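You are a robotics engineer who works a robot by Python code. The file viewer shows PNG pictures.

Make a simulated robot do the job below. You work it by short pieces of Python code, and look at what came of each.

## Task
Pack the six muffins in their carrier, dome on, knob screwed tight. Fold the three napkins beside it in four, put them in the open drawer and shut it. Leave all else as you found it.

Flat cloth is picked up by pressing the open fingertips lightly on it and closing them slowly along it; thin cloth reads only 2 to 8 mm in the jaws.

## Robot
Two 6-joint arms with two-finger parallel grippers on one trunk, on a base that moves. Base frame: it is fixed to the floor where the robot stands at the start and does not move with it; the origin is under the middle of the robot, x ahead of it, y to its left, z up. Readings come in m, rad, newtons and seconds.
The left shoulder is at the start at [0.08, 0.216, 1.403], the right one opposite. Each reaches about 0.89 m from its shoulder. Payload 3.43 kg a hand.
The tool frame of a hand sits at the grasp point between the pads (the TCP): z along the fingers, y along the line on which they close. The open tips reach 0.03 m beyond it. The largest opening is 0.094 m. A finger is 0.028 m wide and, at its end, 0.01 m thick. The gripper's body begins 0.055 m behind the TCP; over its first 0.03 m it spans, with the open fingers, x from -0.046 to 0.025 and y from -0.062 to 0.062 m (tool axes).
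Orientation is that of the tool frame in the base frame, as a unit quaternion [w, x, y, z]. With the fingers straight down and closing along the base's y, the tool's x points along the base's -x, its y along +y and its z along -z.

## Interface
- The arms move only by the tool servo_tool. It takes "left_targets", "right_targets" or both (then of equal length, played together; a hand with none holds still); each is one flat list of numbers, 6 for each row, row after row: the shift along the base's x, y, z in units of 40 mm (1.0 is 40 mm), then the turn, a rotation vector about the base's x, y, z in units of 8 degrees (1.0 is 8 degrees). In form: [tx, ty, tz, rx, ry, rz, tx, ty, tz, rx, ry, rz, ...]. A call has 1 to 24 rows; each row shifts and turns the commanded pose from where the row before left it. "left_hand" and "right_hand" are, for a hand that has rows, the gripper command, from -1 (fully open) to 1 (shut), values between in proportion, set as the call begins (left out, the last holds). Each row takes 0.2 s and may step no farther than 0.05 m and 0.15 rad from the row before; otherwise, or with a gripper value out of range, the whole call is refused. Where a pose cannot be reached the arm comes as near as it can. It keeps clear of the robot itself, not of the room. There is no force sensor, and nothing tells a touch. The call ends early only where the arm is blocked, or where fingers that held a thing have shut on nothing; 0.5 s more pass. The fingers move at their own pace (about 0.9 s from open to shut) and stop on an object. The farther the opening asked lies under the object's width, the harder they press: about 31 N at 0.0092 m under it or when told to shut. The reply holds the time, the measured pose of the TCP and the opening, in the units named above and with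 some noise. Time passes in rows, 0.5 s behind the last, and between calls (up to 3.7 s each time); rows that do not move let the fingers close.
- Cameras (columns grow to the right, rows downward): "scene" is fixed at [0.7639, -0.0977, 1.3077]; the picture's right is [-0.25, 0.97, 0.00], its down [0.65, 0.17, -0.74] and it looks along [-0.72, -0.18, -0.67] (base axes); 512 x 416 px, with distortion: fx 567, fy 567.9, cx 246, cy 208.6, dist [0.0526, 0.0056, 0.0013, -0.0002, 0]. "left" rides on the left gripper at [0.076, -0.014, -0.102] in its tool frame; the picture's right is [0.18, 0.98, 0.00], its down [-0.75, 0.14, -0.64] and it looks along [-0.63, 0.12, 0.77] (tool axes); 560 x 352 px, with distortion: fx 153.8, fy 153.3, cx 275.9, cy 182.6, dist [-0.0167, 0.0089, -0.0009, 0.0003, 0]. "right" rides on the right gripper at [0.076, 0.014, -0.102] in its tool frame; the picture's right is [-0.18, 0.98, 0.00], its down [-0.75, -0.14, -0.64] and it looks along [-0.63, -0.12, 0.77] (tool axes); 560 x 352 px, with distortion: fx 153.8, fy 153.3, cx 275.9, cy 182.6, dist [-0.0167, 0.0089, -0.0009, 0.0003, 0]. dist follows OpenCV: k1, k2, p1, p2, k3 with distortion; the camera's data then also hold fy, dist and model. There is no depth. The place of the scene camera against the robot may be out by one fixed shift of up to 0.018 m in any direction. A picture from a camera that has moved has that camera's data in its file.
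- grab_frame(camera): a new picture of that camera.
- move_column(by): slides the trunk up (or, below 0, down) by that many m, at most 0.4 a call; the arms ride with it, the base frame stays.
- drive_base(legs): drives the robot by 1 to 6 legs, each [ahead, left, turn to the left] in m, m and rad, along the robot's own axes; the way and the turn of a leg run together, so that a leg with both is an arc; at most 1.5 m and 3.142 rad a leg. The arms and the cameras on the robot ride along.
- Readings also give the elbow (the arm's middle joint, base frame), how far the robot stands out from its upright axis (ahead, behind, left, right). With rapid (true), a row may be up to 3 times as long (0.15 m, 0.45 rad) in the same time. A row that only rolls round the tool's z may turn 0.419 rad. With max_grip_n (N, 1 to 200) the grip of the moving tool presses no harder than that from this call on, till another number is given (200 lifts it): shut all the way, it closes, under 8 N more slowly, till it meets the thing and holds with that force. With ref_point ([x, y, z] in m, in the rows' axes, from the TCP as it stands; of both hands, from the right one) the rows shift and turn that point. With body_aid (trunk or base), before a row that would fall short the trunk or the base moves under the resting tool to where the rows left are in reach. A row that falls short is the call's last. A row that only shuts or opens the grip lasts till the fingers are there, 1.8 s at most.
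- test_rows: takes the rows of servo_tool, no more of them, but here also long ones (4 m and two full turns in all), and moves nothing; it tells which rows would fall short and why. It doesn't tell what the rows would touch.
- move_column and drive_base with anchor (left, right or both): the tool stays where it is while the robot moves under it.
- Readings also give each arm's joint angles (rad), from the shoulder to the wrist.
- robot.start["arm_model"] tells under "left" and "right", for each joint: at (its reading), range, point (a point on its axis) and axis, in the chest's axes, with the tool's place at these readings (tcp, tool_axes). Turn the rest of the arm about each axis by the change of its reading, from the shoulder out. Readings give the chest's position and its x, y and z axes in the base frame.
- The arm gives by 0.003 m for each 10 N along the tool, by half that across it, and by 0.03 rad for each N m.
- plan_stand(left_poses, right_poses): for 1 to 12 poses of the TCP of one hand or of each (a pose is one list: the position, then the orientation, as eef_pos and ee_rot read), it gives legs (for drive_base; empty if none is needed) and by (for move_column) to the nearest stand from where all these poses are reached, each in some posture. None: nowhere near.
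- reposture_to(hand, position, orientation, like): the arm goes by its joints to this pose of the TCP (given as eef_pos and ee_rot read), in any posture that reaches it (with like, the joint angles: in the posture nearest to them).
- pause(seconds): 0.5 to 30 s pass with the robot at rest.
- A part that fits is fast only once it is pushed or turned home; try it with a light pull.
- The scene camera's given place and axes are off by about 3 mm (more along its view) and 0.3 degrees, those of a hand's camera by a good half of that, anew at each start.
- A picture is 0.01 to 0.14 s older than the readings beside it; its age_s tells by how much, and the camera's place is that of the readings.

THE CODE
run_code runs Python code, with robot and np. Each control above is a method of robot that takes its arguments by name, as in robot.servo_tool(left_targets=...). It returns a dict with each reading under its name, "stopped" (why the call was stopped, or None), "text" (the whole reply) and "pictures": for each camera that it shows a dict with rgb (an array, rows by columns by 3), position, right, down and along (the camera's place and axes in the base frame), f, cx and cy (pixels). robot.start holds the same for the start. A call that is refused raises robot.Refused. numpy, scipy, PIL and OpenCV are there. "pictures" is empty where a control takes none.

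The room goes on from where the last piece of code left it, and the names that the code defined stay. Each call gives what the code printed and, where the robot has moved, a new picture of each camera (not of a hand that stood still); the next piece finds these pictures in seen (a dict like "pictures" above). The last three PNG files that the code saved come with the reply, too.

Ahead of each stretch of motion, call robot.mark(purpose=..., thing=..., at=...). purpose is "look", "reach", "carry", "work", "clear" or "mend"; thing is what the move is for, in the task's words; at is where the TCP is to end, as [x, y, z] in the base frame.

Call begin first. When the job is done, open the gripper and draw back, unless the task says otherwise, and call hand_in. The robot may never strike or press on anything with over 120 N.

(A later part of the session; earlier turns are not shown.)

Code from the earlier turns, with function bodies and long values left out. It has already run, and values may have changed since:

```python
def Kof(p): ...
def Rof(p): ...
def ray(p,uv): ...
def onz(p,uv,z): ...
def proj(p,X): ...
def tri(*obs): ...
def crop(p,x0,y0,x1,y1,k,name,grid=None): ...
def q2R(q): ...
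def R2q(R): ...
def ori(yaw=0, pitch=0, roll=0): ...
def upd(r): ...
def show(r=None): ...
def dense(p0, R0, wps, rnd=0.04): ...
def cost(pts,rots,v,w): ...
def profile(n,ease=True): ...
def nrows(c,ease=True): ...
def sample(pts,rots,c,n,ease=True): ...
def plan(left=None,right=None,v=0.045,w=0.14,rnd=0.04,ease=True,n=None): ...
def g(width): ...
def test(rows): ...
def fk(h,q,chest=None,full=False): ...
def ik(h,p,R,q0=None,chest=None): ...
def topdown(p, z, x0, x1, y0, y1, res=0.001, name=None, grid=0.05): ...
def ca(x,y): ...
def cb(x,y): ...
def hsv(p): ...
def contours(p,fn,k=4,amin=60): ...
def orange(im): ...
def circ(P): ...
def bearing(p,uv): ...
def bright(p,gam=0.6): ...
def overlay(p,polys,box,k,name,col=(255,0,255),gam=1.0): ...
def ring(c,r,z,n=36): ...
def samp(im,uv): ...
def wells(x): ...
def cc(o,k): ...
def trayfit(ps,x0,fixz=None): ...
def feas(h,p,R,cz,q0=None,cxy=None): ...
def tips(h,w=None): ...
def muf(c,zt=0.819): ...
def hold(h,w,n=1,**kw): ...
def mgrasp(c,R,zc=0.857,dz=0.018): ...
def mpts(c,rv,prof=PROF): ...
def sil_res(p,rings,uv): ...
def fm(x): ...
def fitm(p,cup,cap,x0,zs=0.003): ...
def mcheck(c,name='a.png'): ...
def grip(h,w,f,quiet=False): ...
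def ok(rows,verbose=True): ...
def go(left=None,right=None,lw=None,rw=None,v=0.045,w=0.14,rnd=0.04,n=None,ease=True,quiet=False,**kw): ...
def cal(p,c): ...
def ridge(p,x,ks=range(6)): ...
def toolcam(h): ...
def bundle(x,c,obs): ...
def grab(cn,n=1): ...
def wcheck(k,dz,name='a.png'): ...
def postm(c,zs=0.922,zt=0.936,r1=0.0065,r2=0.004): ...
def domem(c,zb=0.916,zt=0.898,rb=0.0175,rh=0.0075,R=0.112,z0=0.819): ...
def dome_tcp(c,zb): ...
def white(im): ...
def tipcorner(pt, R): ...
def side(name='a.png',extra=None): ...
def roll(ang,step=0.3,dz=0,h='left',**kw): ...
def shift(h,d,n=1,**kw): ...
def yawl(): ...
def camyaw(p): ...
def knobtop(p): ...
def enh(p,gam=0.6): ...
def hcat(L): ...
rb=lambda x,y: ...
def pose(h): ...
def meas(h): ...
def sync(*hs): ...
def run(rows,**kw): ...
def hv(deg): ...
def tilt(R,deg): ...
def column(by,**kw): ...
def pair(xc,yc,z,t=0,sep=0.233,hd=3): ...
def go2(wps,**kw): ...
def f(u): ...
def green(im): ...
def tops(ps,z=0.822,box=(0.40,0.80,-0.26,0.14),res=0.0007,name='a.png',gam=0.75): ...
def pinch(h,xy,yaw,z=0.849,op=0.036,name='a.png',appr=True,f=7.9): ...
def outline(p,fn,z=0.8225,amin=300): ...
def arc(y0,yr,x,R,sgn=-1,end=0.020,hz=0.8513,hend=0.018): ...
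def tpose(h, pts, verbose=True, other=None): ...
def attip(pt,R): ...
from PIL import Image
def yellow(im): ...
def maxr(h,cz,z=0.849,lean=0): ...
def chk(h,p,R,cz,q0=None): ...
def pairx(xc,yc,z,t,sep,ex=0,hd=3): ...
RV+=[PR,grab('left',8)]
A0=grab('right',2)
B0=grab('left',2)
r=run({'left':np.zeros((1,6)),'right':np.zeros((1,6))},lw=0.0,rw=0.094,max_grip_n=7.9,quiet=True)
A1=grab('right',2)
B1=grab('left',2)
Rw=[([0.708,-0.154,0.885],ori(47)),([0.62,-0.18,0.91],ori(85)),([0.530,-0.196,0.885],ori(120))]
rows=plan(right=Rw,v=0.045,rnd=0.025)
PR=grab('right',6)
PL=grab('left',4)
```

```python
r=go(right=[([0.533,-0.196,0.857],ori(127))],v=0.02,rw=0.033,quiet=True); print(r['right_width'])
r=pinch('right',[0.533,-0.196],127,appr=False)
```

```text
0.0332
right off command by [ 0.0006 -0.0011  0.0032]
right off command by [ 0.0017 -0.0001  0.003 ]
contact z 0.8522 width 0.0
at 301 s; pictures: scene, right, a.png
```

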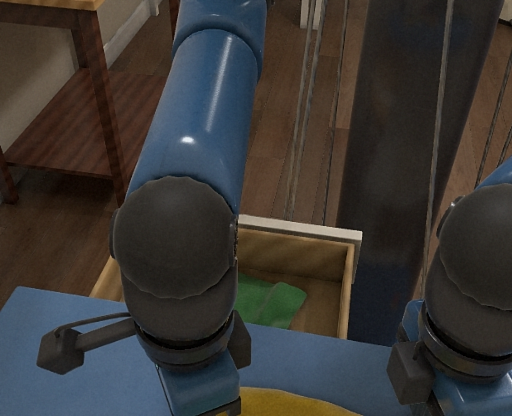

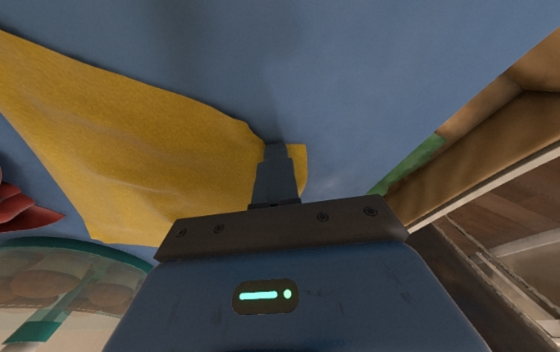

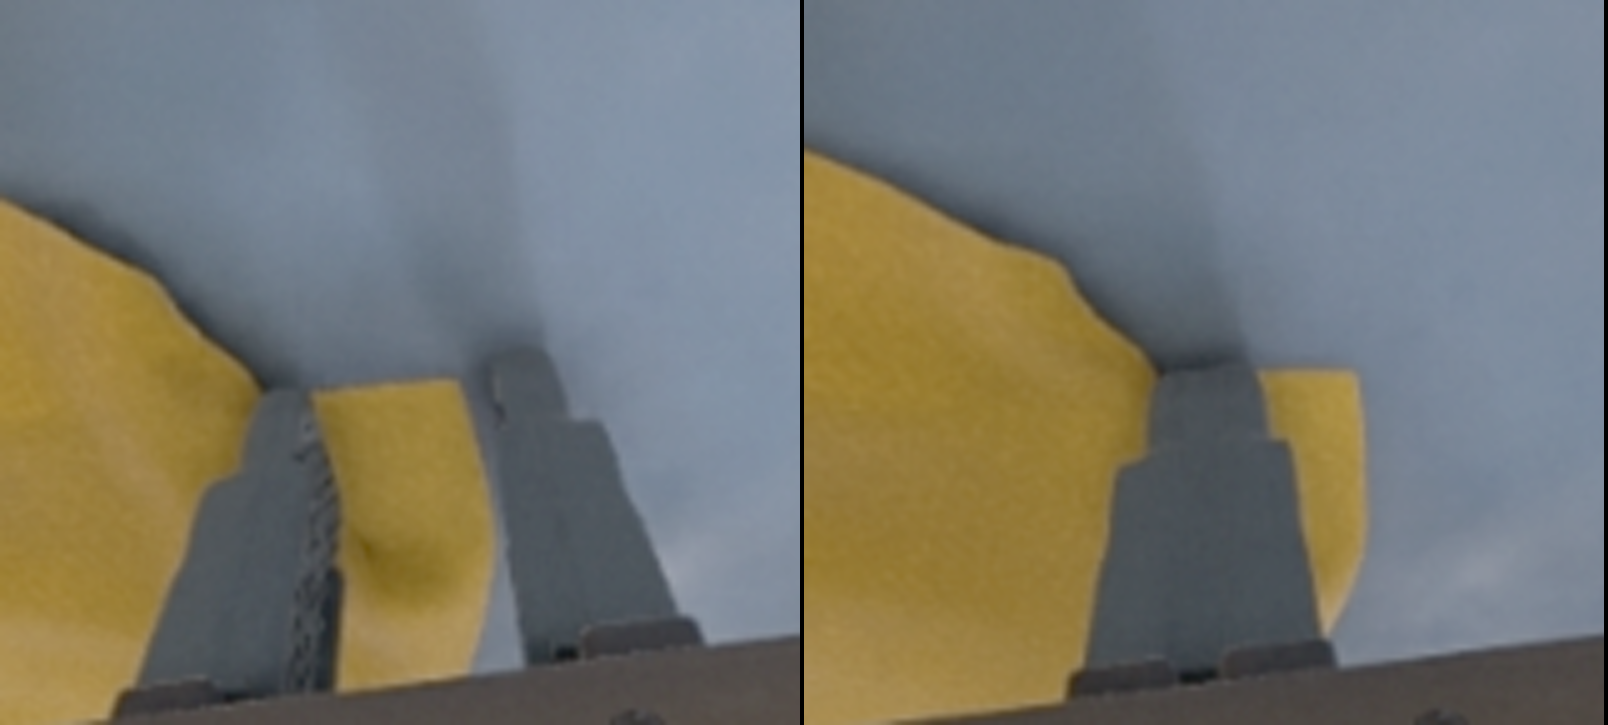

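```python
robot.mark(purpose='mend',thing='yellow napkin, near right corner: grip again',at=[0.518,-0.207,0.849])
go(right=[([0.532,-0.197,0.868],ori(127)),([0.518,-0.208,0.870],ori(125))],v=0.025,rnd=0.008,rw=0.0,quiet=True) if False else None
go(right=[([0.532,-0.197,0.866],ori(127)),([0.517,-0.209,0.870],ori(125))],v=0.02,rnd=0.008,rw=0.03,max_grip_n=200,quiet=True); show()
PR=grab('right',6)
Image.fromarray(hcat([topdown(enh(PR,0.65),0.822,0.47,0.62,-0.26,-0.12,0.0002,grid=0.02),crop(enh(PR,0.65),195,70,355,215,5,'b.png')])).save('b.png')
```

```text
t 302.3 stopped None
  left [0.4933, -0.001, 0.8511] ypr [-66.1   0.1   0.2] w 0.0019 q [-0.529, -0.021, 0.0, 1.587, 0.0, -1.562, -0.621] elb [0.22, 0.16, 1.095]
  right [0.5174, -0.2097, 0.8704] ypr [124.9  -0.2  -0.2] w 0.0301 q [-0.145, -0.077, 0.0, 1.707, 0.0, -1.627, -2.039] elb [0.201, -0.255, 1.094]
at 302 s; pictures: scene, right, b.png
```

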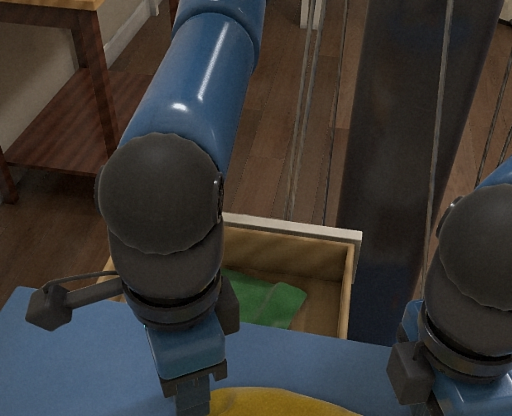

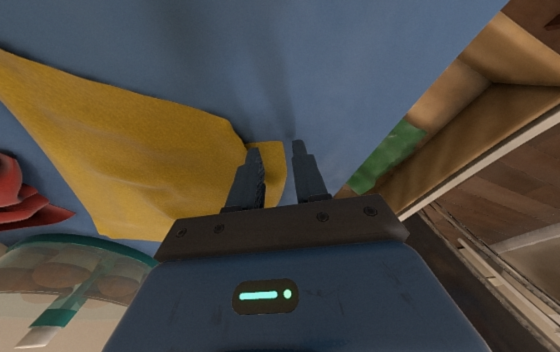

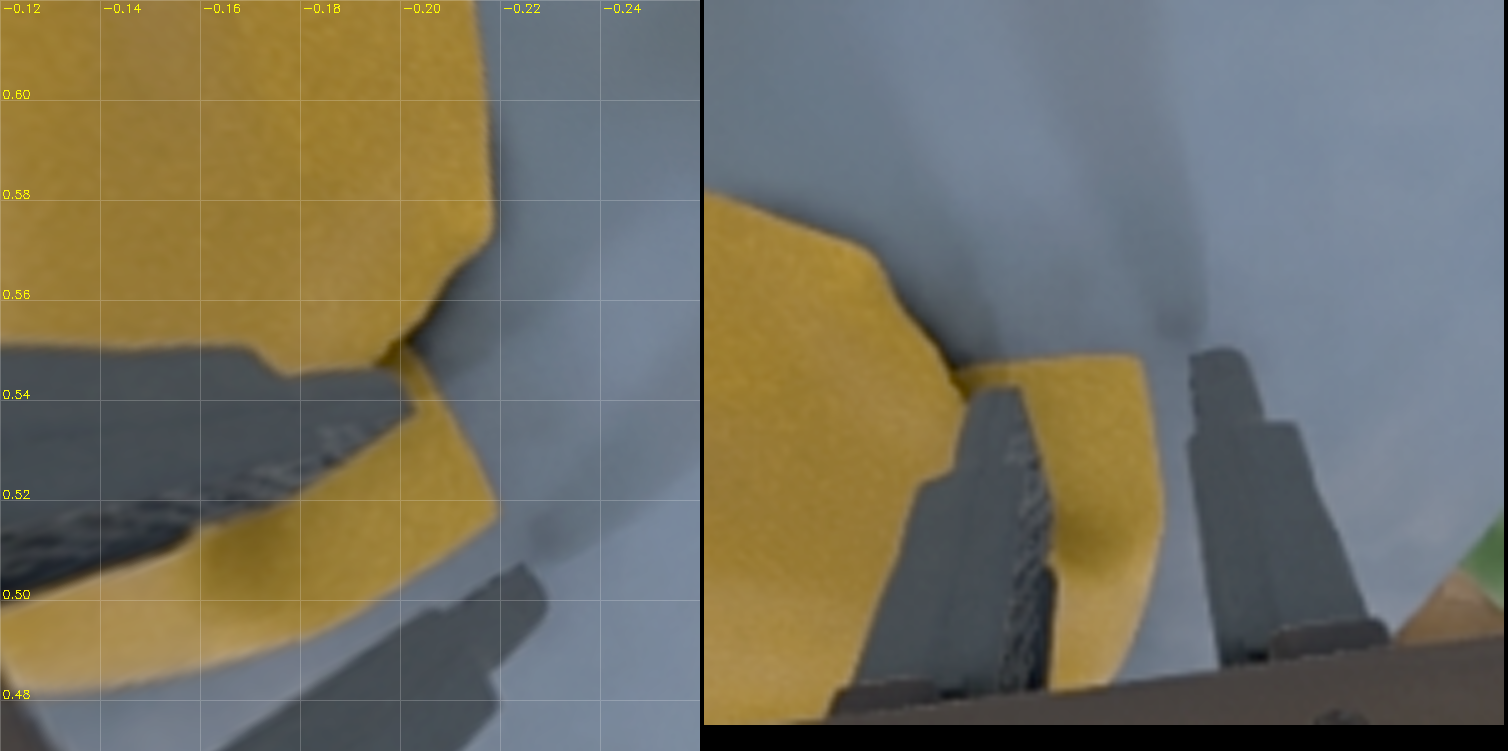

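```python
def pinch2(h,xy,R,z=0.849,op=None,name='a.png',appr=True,f=7.9,zap=0.857,box=(195,70,355,215),k=5):
    if appr: go(**{h:[([*xy,zap],R)],h[0]+'w':op},v=0.025,quiet=True)
    r=go(**{h:[([*xy,z],R)]},v=0.005,quiet=True); zc=r[h+'_eef_pos'][2]
    Q0=grab(h,2)
    r=hold(h,0.0,1,max_grip_n=f,quiet=True); print('contact z',zc,'width',r[h+'_width'])
    Q1=grab(h,2)
    Image.fromarray(hcat([crop(enh(Q0),*box,k,name),crop(enh(Q1),*box,k,name)])).save(name)
    return r
r=pinch2('right',[0.5187,-0.2068],ori(121,0,-1),op=0.03)
```

```text
right off command by [ 0.0009 -0.0012  0.0004]
right off command by [ 0.0007 -0.0011  0.0027]
right off command by [ 0.0013 -0.0003  0.003 ]
contact z 0.8517 width 0.0015
at 306 s; pictures: scene, right, a.png
```

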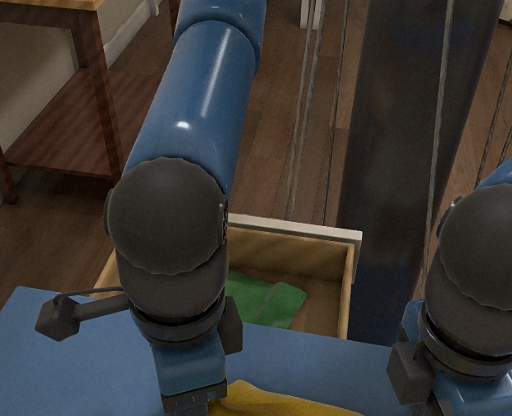

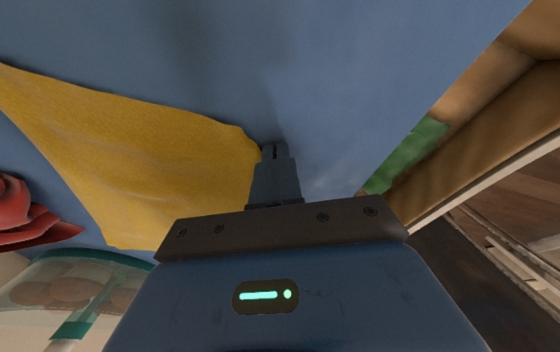

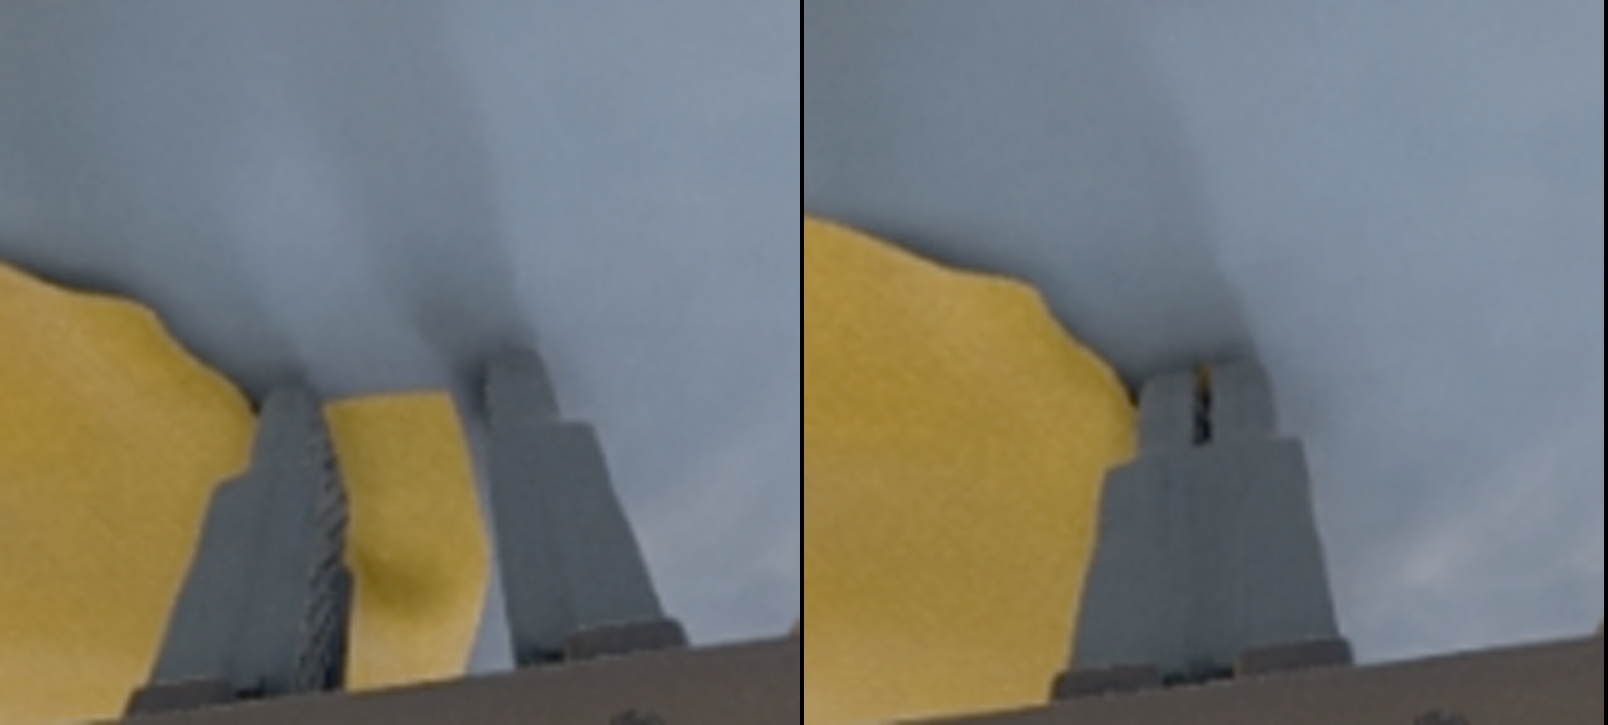

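```python
robot.mark(purpose='work',thing='yellow napkin: first fold',at=[0.52,-0.196,0.965])
a,b=pair(0.515,-0.073,0.965,4,0.243)
a0,b0=pair(0.50,-0.088,0.885,0,0.236)
go(left=[(a0[0],ori(-78)),a],right=[(b0[0],ori(105)),b],v=0.025,lw=0,rw=0,max_grip_n=15,quiet=True); show()
PR=grab('right',4);PL=grab('left',4);S=grab('scene',2)
tops([PL,PR],z=0.822,box=(0.42,0.80,-0.28,0.14),res=0.0006,name='a.png')
Image.fromarray(np.vstack([crop(enh(PL,0.8),220,70,500,240,4,'b.png',grid=20),crop(enh(PR,0.7),70,70,350,240,4,'b.png',grid=20)])).save('b.png')
```

```text
right off command by [0.     0.0008 0.0012]
t 308.0 stopped None
  left [0.5084, 0.0483, 0.9655] ypr [-87.3   0.4   4. ] w 0.0019 q [-0.394, -0.061, 0.0, 1.99, -0.024, -1.862, -1.133] elb [0.208, 0.17, 1.094]
  right [0.5214, -0.1935, 0.9662] ypr [93.  -0.3 -3.9] w 0.0015 q [-0.201, -0.072, 0.0, 2.004, -0.016, -1.864, -1.433] elb [0.203, -0.254, 1.094]
at 309 s; pictures: scene, right, left, a.png, b.png
```

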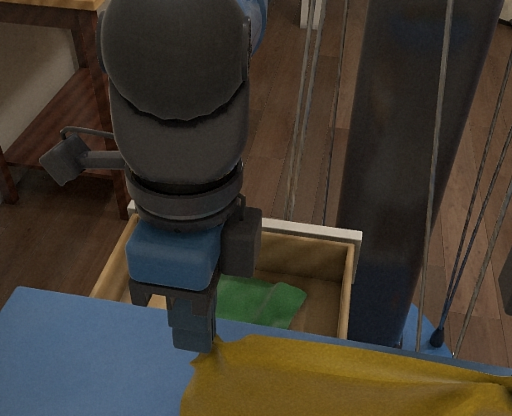

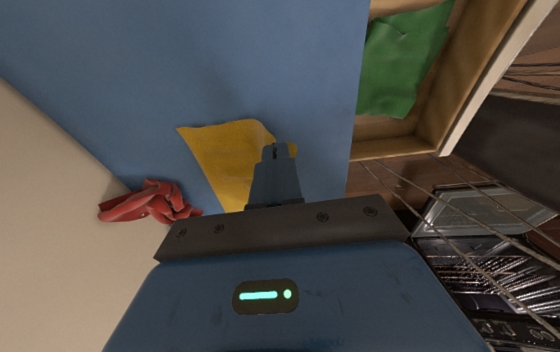

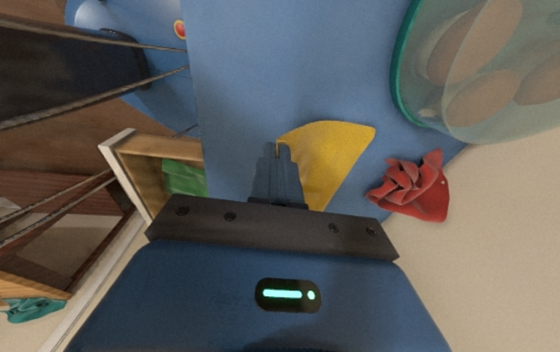

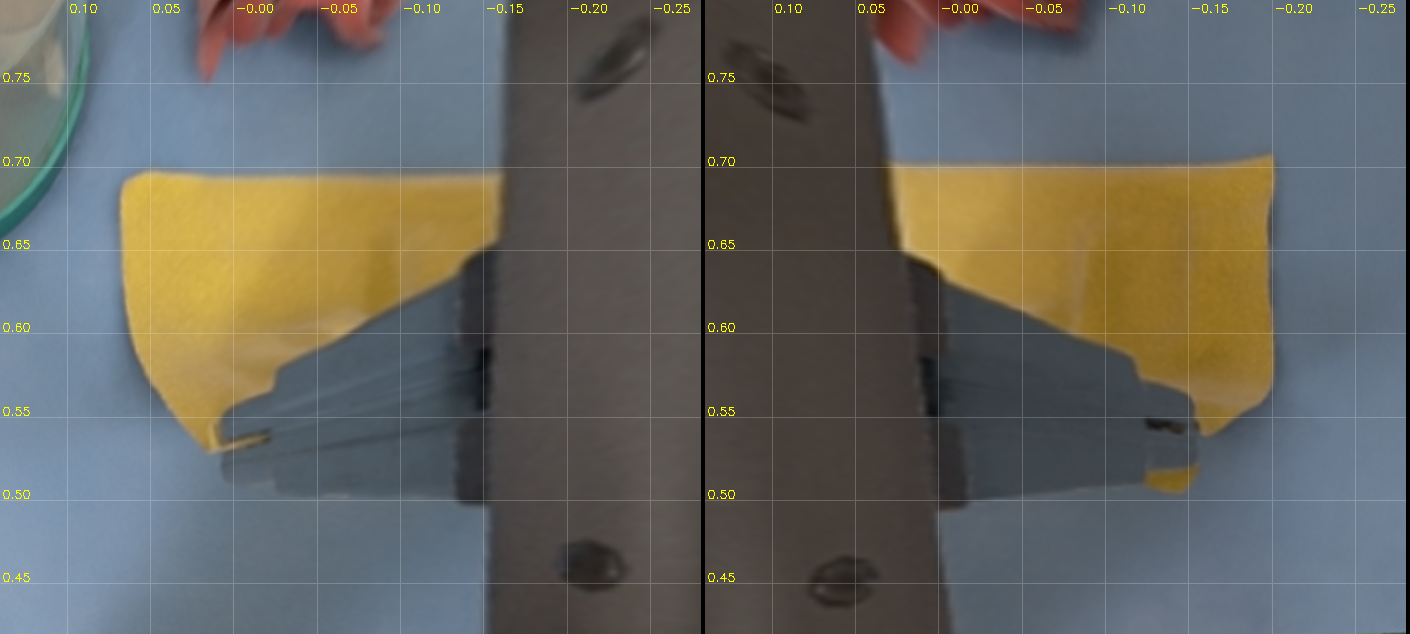

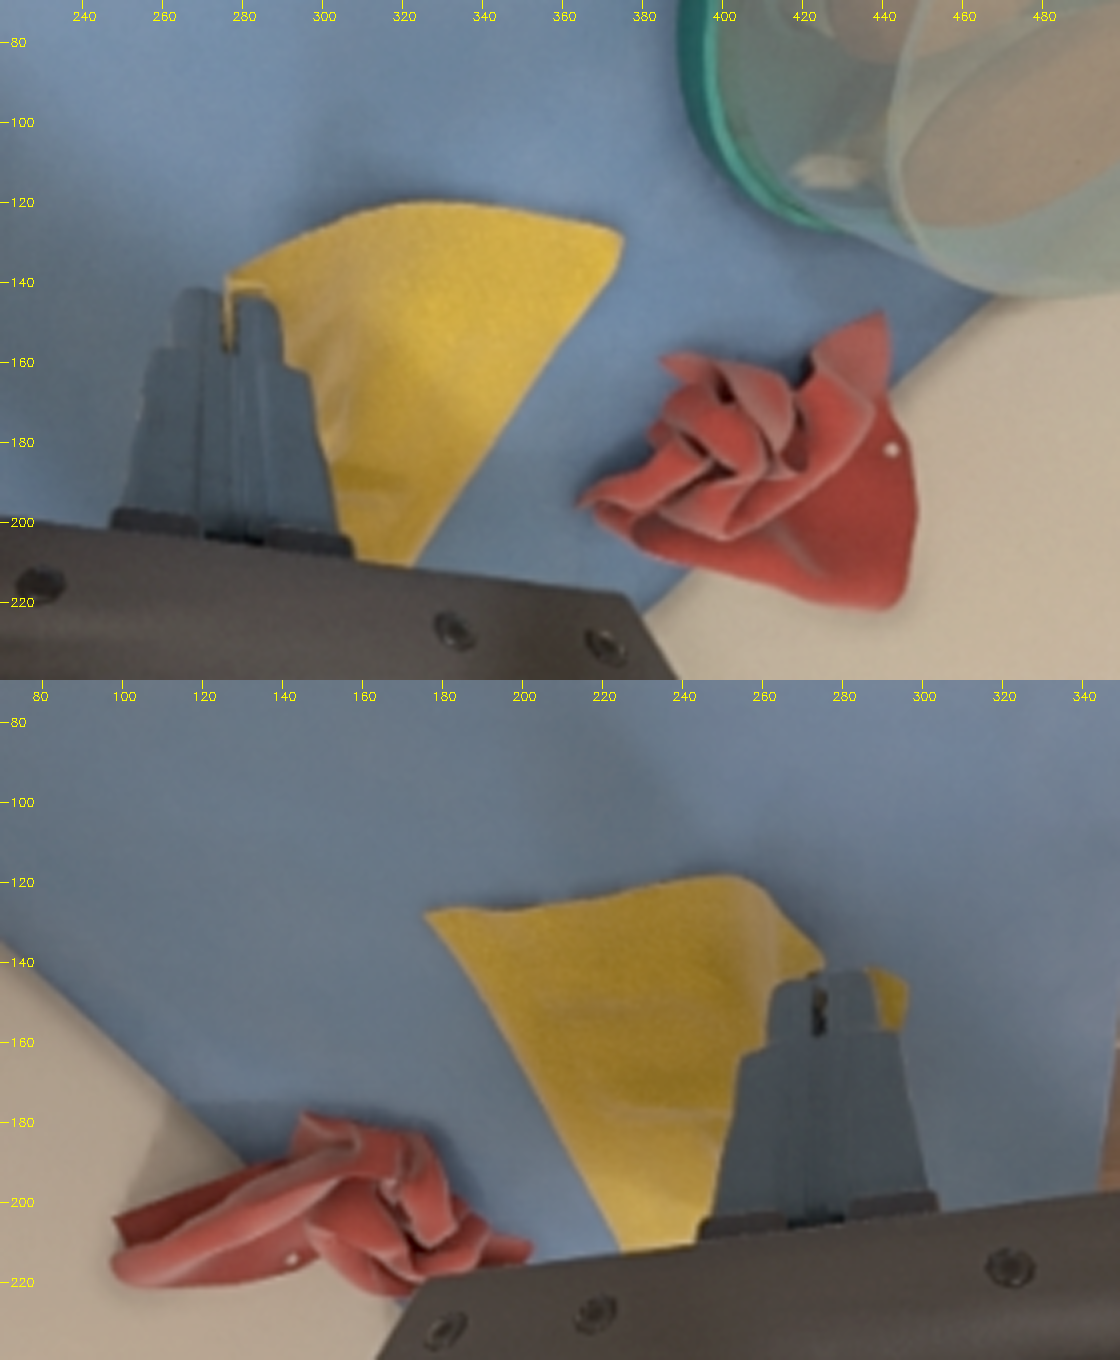

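```python
RV+=[PL,PR]
yc=-0.067
go2([pair(0.57,-0.069,0.947,2,0.243),pair(0.625,yc,0.917,0,0.243),pair(0.661,yc,0.873,0,0.243)],v=0.025,rnd=0.03,quiet=True); show()
PR=grab('right',4);PL=grab('left',4)
Image.fromarray(hcat([topdown(enh(PL,0.75),0.822,0.52,0.76,-0.03,0.11,0.0003,grid=0.02),topdown(enh(PR,0.7),0.822,0.52,0.76,-0.24,-0.10,0.0003,grid=0.02)])).save('a.png')
```

```text
t 310.8 stopped None
  left [0.6542, 0.0542, 0.8737] ypr [-87.4   0.3   0.2] w 0.0019 q [-0.251, 0.351, 0.0, 1.176, 0.005, -1.522, -1.271] elb [0.348, 0.135, 1.13]
  right [0.6678, -0.188, 0.8738] ypr [92.8 -0.1  0.1] w 0.0015 q [-0.147, 0.37, 0.0, 1.147, -0.002, -1.518, -1.477] elb [0.356, -0.232, 1.133]
at 311 s; pictures: scene, right, left, a.png
```

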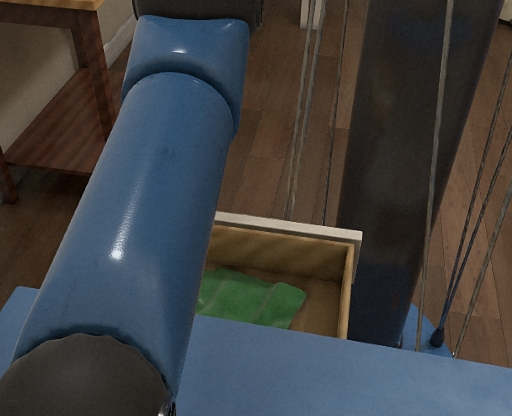

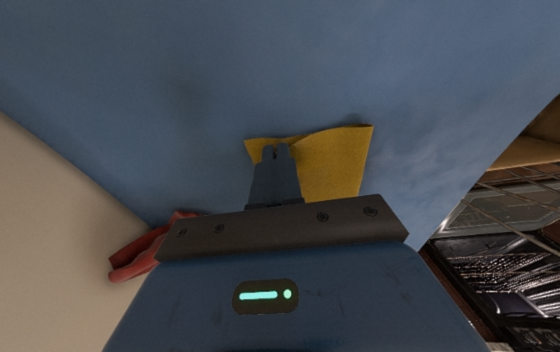

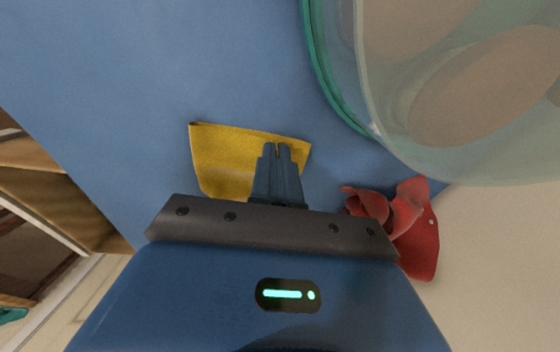

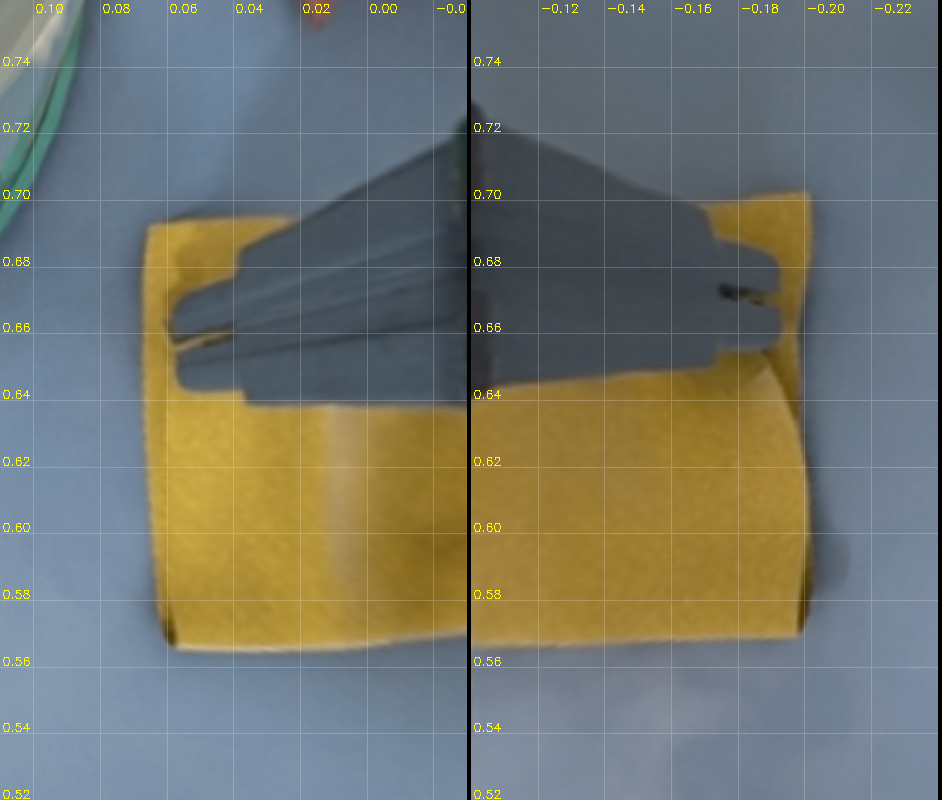

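```python
go(left=[([0.669,0.0545,0.861],ori(-87))],right=[([0.683,-0.189,0.860],ori(93))],v=0.015,quiet=True)
robot.mark(purpose='clear',thing='yellow napkin: let go of the first fold',at=[0.683,-0.189,0.89])
r=run({'left':np.zeros((1,6)),'right':np.zeros((1,6))},lw=0.04,rw=0.04,max_grip_n=200,quiet=True); show()
PR=grab('right',4);PL=grab('left',4)
Image.fromarray(hcat([topdown(enh(PL,0.75),0.822,0.52,0.76,-0.03,0.11,0.0003,grid=0.02),topdown(enh(PR,0.7),0.822,0.52,0.76,-0.24,-0.10,0.0003,grid=0.02)])).save('a.png')
```

```text
right off command by [0.0014 0.0012 0.0007]
t 312.7 stopped None
  left [0.6687, 0.0555, 0.861] ypr [-87.4   0.3   0.2] w 0.04 q [-0.241, 0.407, 0.0, 1.049, 0.005, -1.452, -1.279] elb [0.366, 0.132, 1.14]
  right [0.6834, -0.1899, 0.8602] ypr [92.8 -0.1  0.1] w 0.0397 q [-0.14, 0.435, 0.0, 1.004, -0.002, -1.438, -1.485] elb [0.376, -0.231, 1.145]
at 313 s; pictures: scene, right, left, a.png
```

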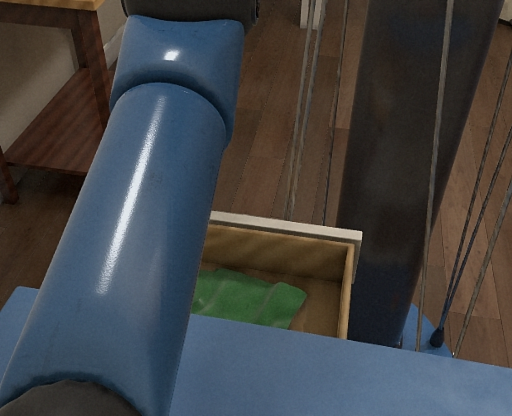

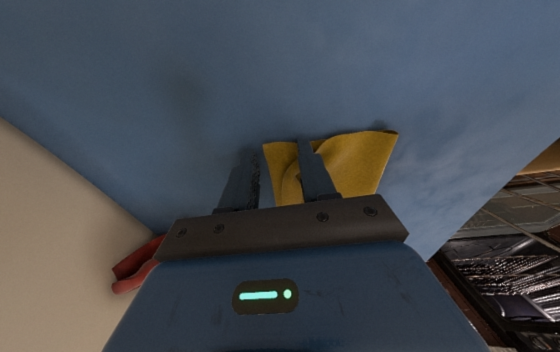

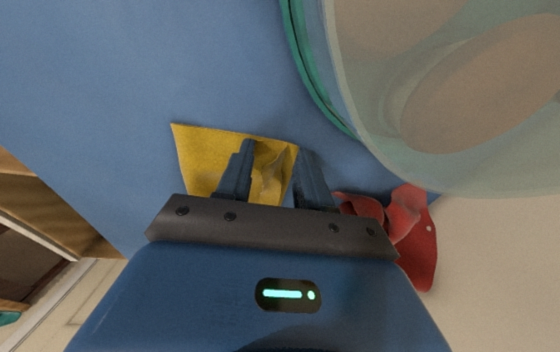

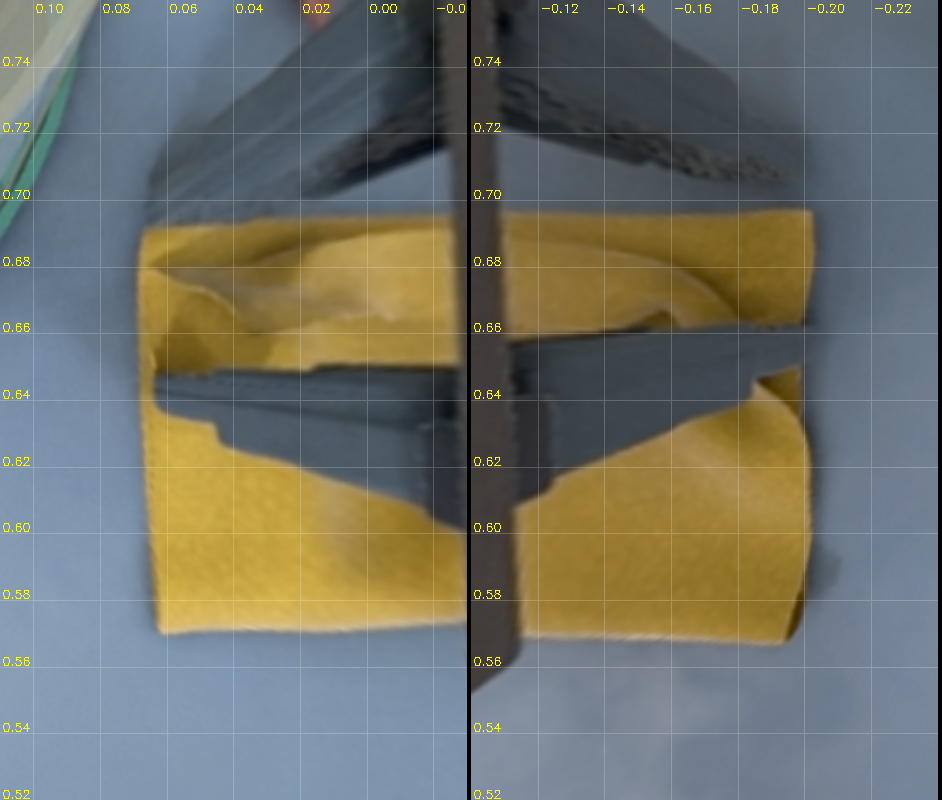

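```python
go(left=[([0.688,0.0555,0.864],ori(-87)),([0.688,0.0555,0.895],ori(-87))],right=[([0.714,-0.188,0.860],ori(93)),([0.714,-0.19,0.895],ori(93))],v=0.02,rnd=0.008,quiet=True); show()
PR=grab('right',6);PL=grab('left',6)
Image.fromarray(hcat([topdown(enh(PL,0.75),0.824,0.52,0.76,-0.06,0.11,0.0003,grid=0.02),topdown(enh(PR,0.7),0.824,0.52,0.76,-0.24,-0.07,0.0003,grid=0.02)])).save('a.png')
Image.fromarray(hcat([crop(enh(PL,0.8),160,90,320,215,5,'b.png',grid=20),crop(enh(PR,0.7),250,90,420,215,5,'b.png',grid=20)])).save('b.png')
```

```text
right off command by [ 0.0013 -0.0011  0.0002]
t 314.2 stopped None
  left [0.6882, 0.0559, 0.8947] ypr [-87.4   0.3   0.2] w 0.04 q [-0.23, 0.449, 0.0, 1.089, 0.005, -1.534, -1.29] elb [0.379, 0.1309, 1.147]
  right [0.7153, -0.1911, 0.8952] ypr [92.8 -0.1  0.1] w 0.0397 q [-0.129, 0.524, 0.0, 0.97, -0.002, -1.494, -1.496] elb [0.404, -0.229, 1.162]
at 315 s; pictures: scene, right, left, a.png, b.png
```

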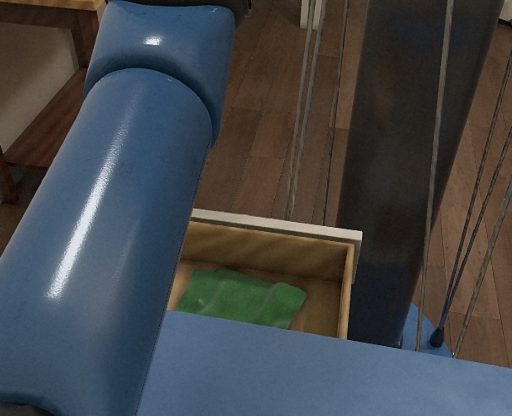

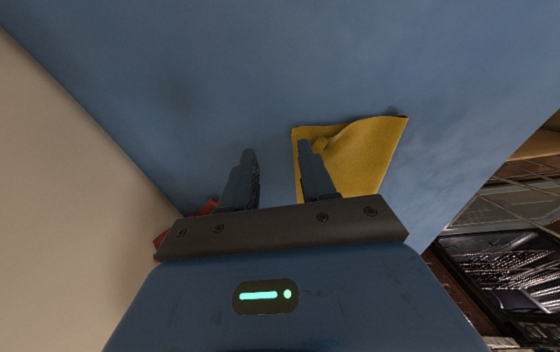

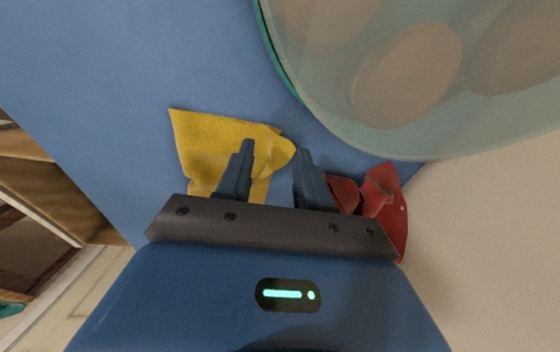

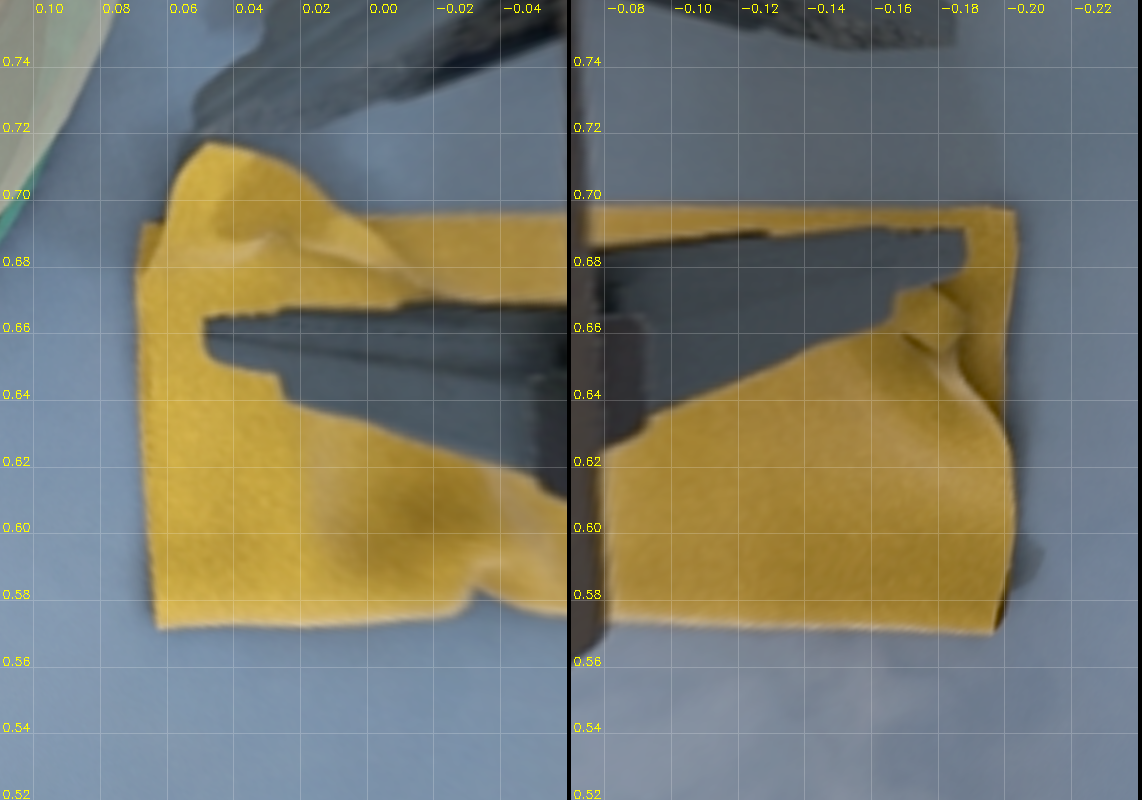

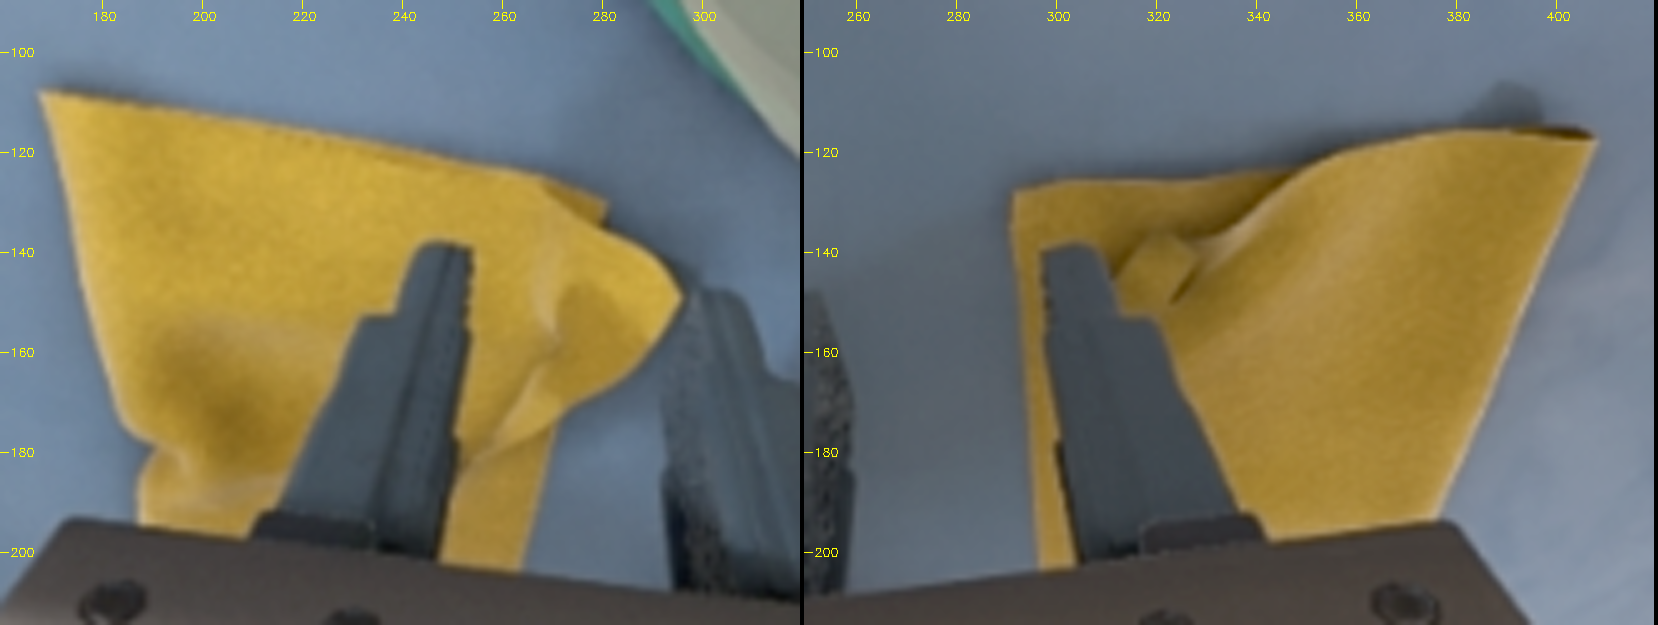

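```python
robot.mark(purpose='reach',thing='yellow napkin, left end of the strip',at=[0.632,0.054,0.849])
go(left=[([0.64,0.05,0.925],ori(0))],v=0.04,quiet=True); show()
PL2=grab('left',10)
Image.fromarray(topdown(enh(PL2,0.75),0.826,0.54,0.74,-0.23,0.10,0.00025,grid=0.02)).save('a.png')
crop(enh(PL2,0.8),60,80,320,215,6,'b.png',grid=20);
```

```text
t 317.6 stopped None
  left [0.6395, 0.0504, 0.9243] ypr [-0.1  0.2  0.1] w 0.04 q [-0.271, 0.298, 0.0, 1.41, -0.002, -1.705, 0.272] elb [0.331, 0.137, 1.122]
  right [0.7149, -0.191, 0.8952] ypr [92.8 -0.1  0.1] w 0.0397 q [-0.129, 0.524, 0.0, 0.969, -0.002, -1.492, -1.496] elb [0.404, -0.229, 1.163]
at 318 s; pictures: scene, left, a.png, b.png
```

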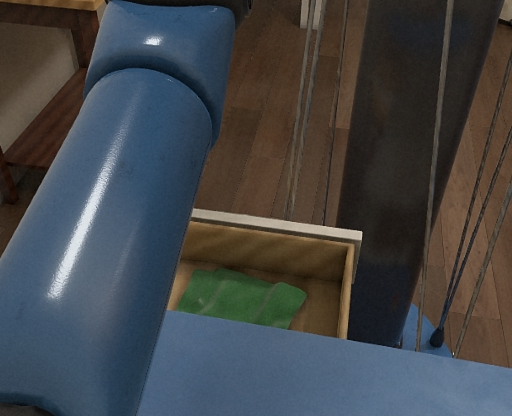

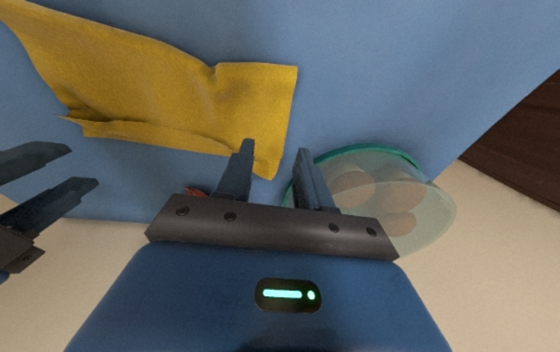

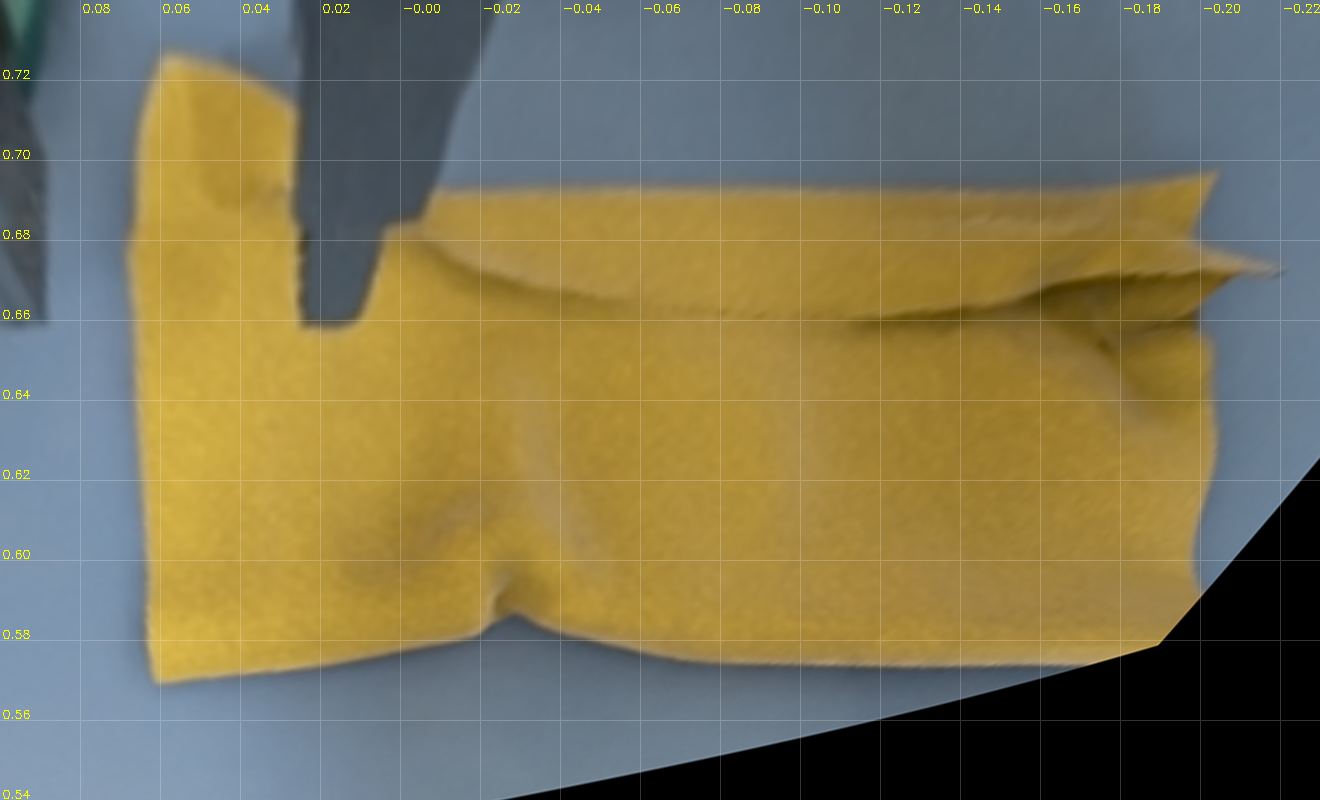

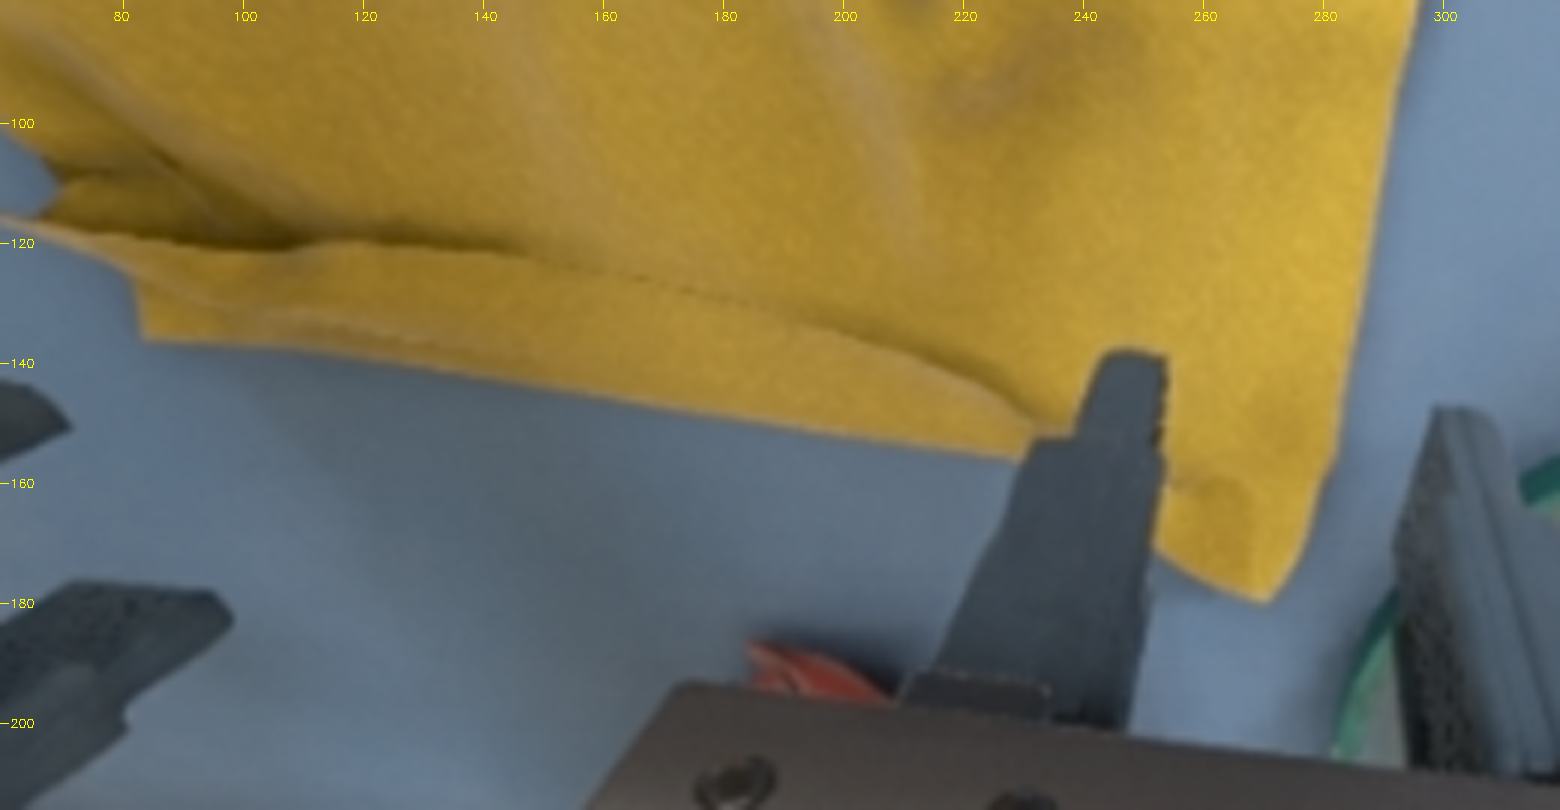

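```python
show()
PR0=PR; PL0=PL
robot.mark(purpose='mend',thing='yellow napkin: lay the curled edge anew',at=[0.668,-0.18,0.868])
go(left=[([0.692,0.054,0.893],ori(-87))],right=[([0.668,-0.182,0.897],ori(93))],lw=0.056,rw=0.036,v=0.04,quiet=True); show()
PR=grab('right',8);PL=grab('left',6)
Image.fromarray(hcat([topdown(enh(p,0.7),0.845,0.61,0.73,-0.23,-0.12,0.00022,grid=0.02) for p in (PR,PR0,PL2)])).save('a.png')
Image.fromarray(hcat([crop(enh(PL,0.8),220,100,330,200,7,'b.png',grid=10),crop(enh(PR,0.7),230,100,340,200,7,'b.png',grid=10)])).save('b.png')
print(PR['position'],PR0['position'],PL2['position'])
```

```text
t 317.6 stopped None
  left [0.6395, 0.0504, 0.9243] ypr [-0.1  0.2  0.1] w 0.04 q [-0.271, 0.298, 0.0, 1.41, -0.002, -1.705, 0.272] elb [0.331, 0.137, 1.122]
  right [0.7149, -0.191, 0.8952] ypr [92.8 -0.1  0.1] w 0.0397 q [-0.129, 0.524, 0.0, 0.969, -0.002, -1.492, -1.496] elb [0.404, -0.229, 1.163]
right off command by [ 0.0008 -0.0011  0.0007]
t 320.6 stopped None
  left [0.6919, 0.0537, 0.8919] ypr [-87.2  -0.   -0.2] w 0.0558 q [-0.236, 0.471, 0.0, 1.044, 0.0, -1.517, -1.285] elb [0.386, 0.129, 1.152]
  right [0.6688, -0.1831, 0.8977] ypr [92.8 -0.1  0.1] w 0.0357 q [-0.157, 0.365, 0.0, 1.229, -0.002, -1.597, -1.468] elb [0.354, -0.231, 1.133]
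[ 0.6582 -0.2606  1.0008] [ 0.7042 -0.2687  0.9982] [0.5637 0.0373 1.0265]
at 321 s; pictures: scene, right, left, a.png, b.png
```

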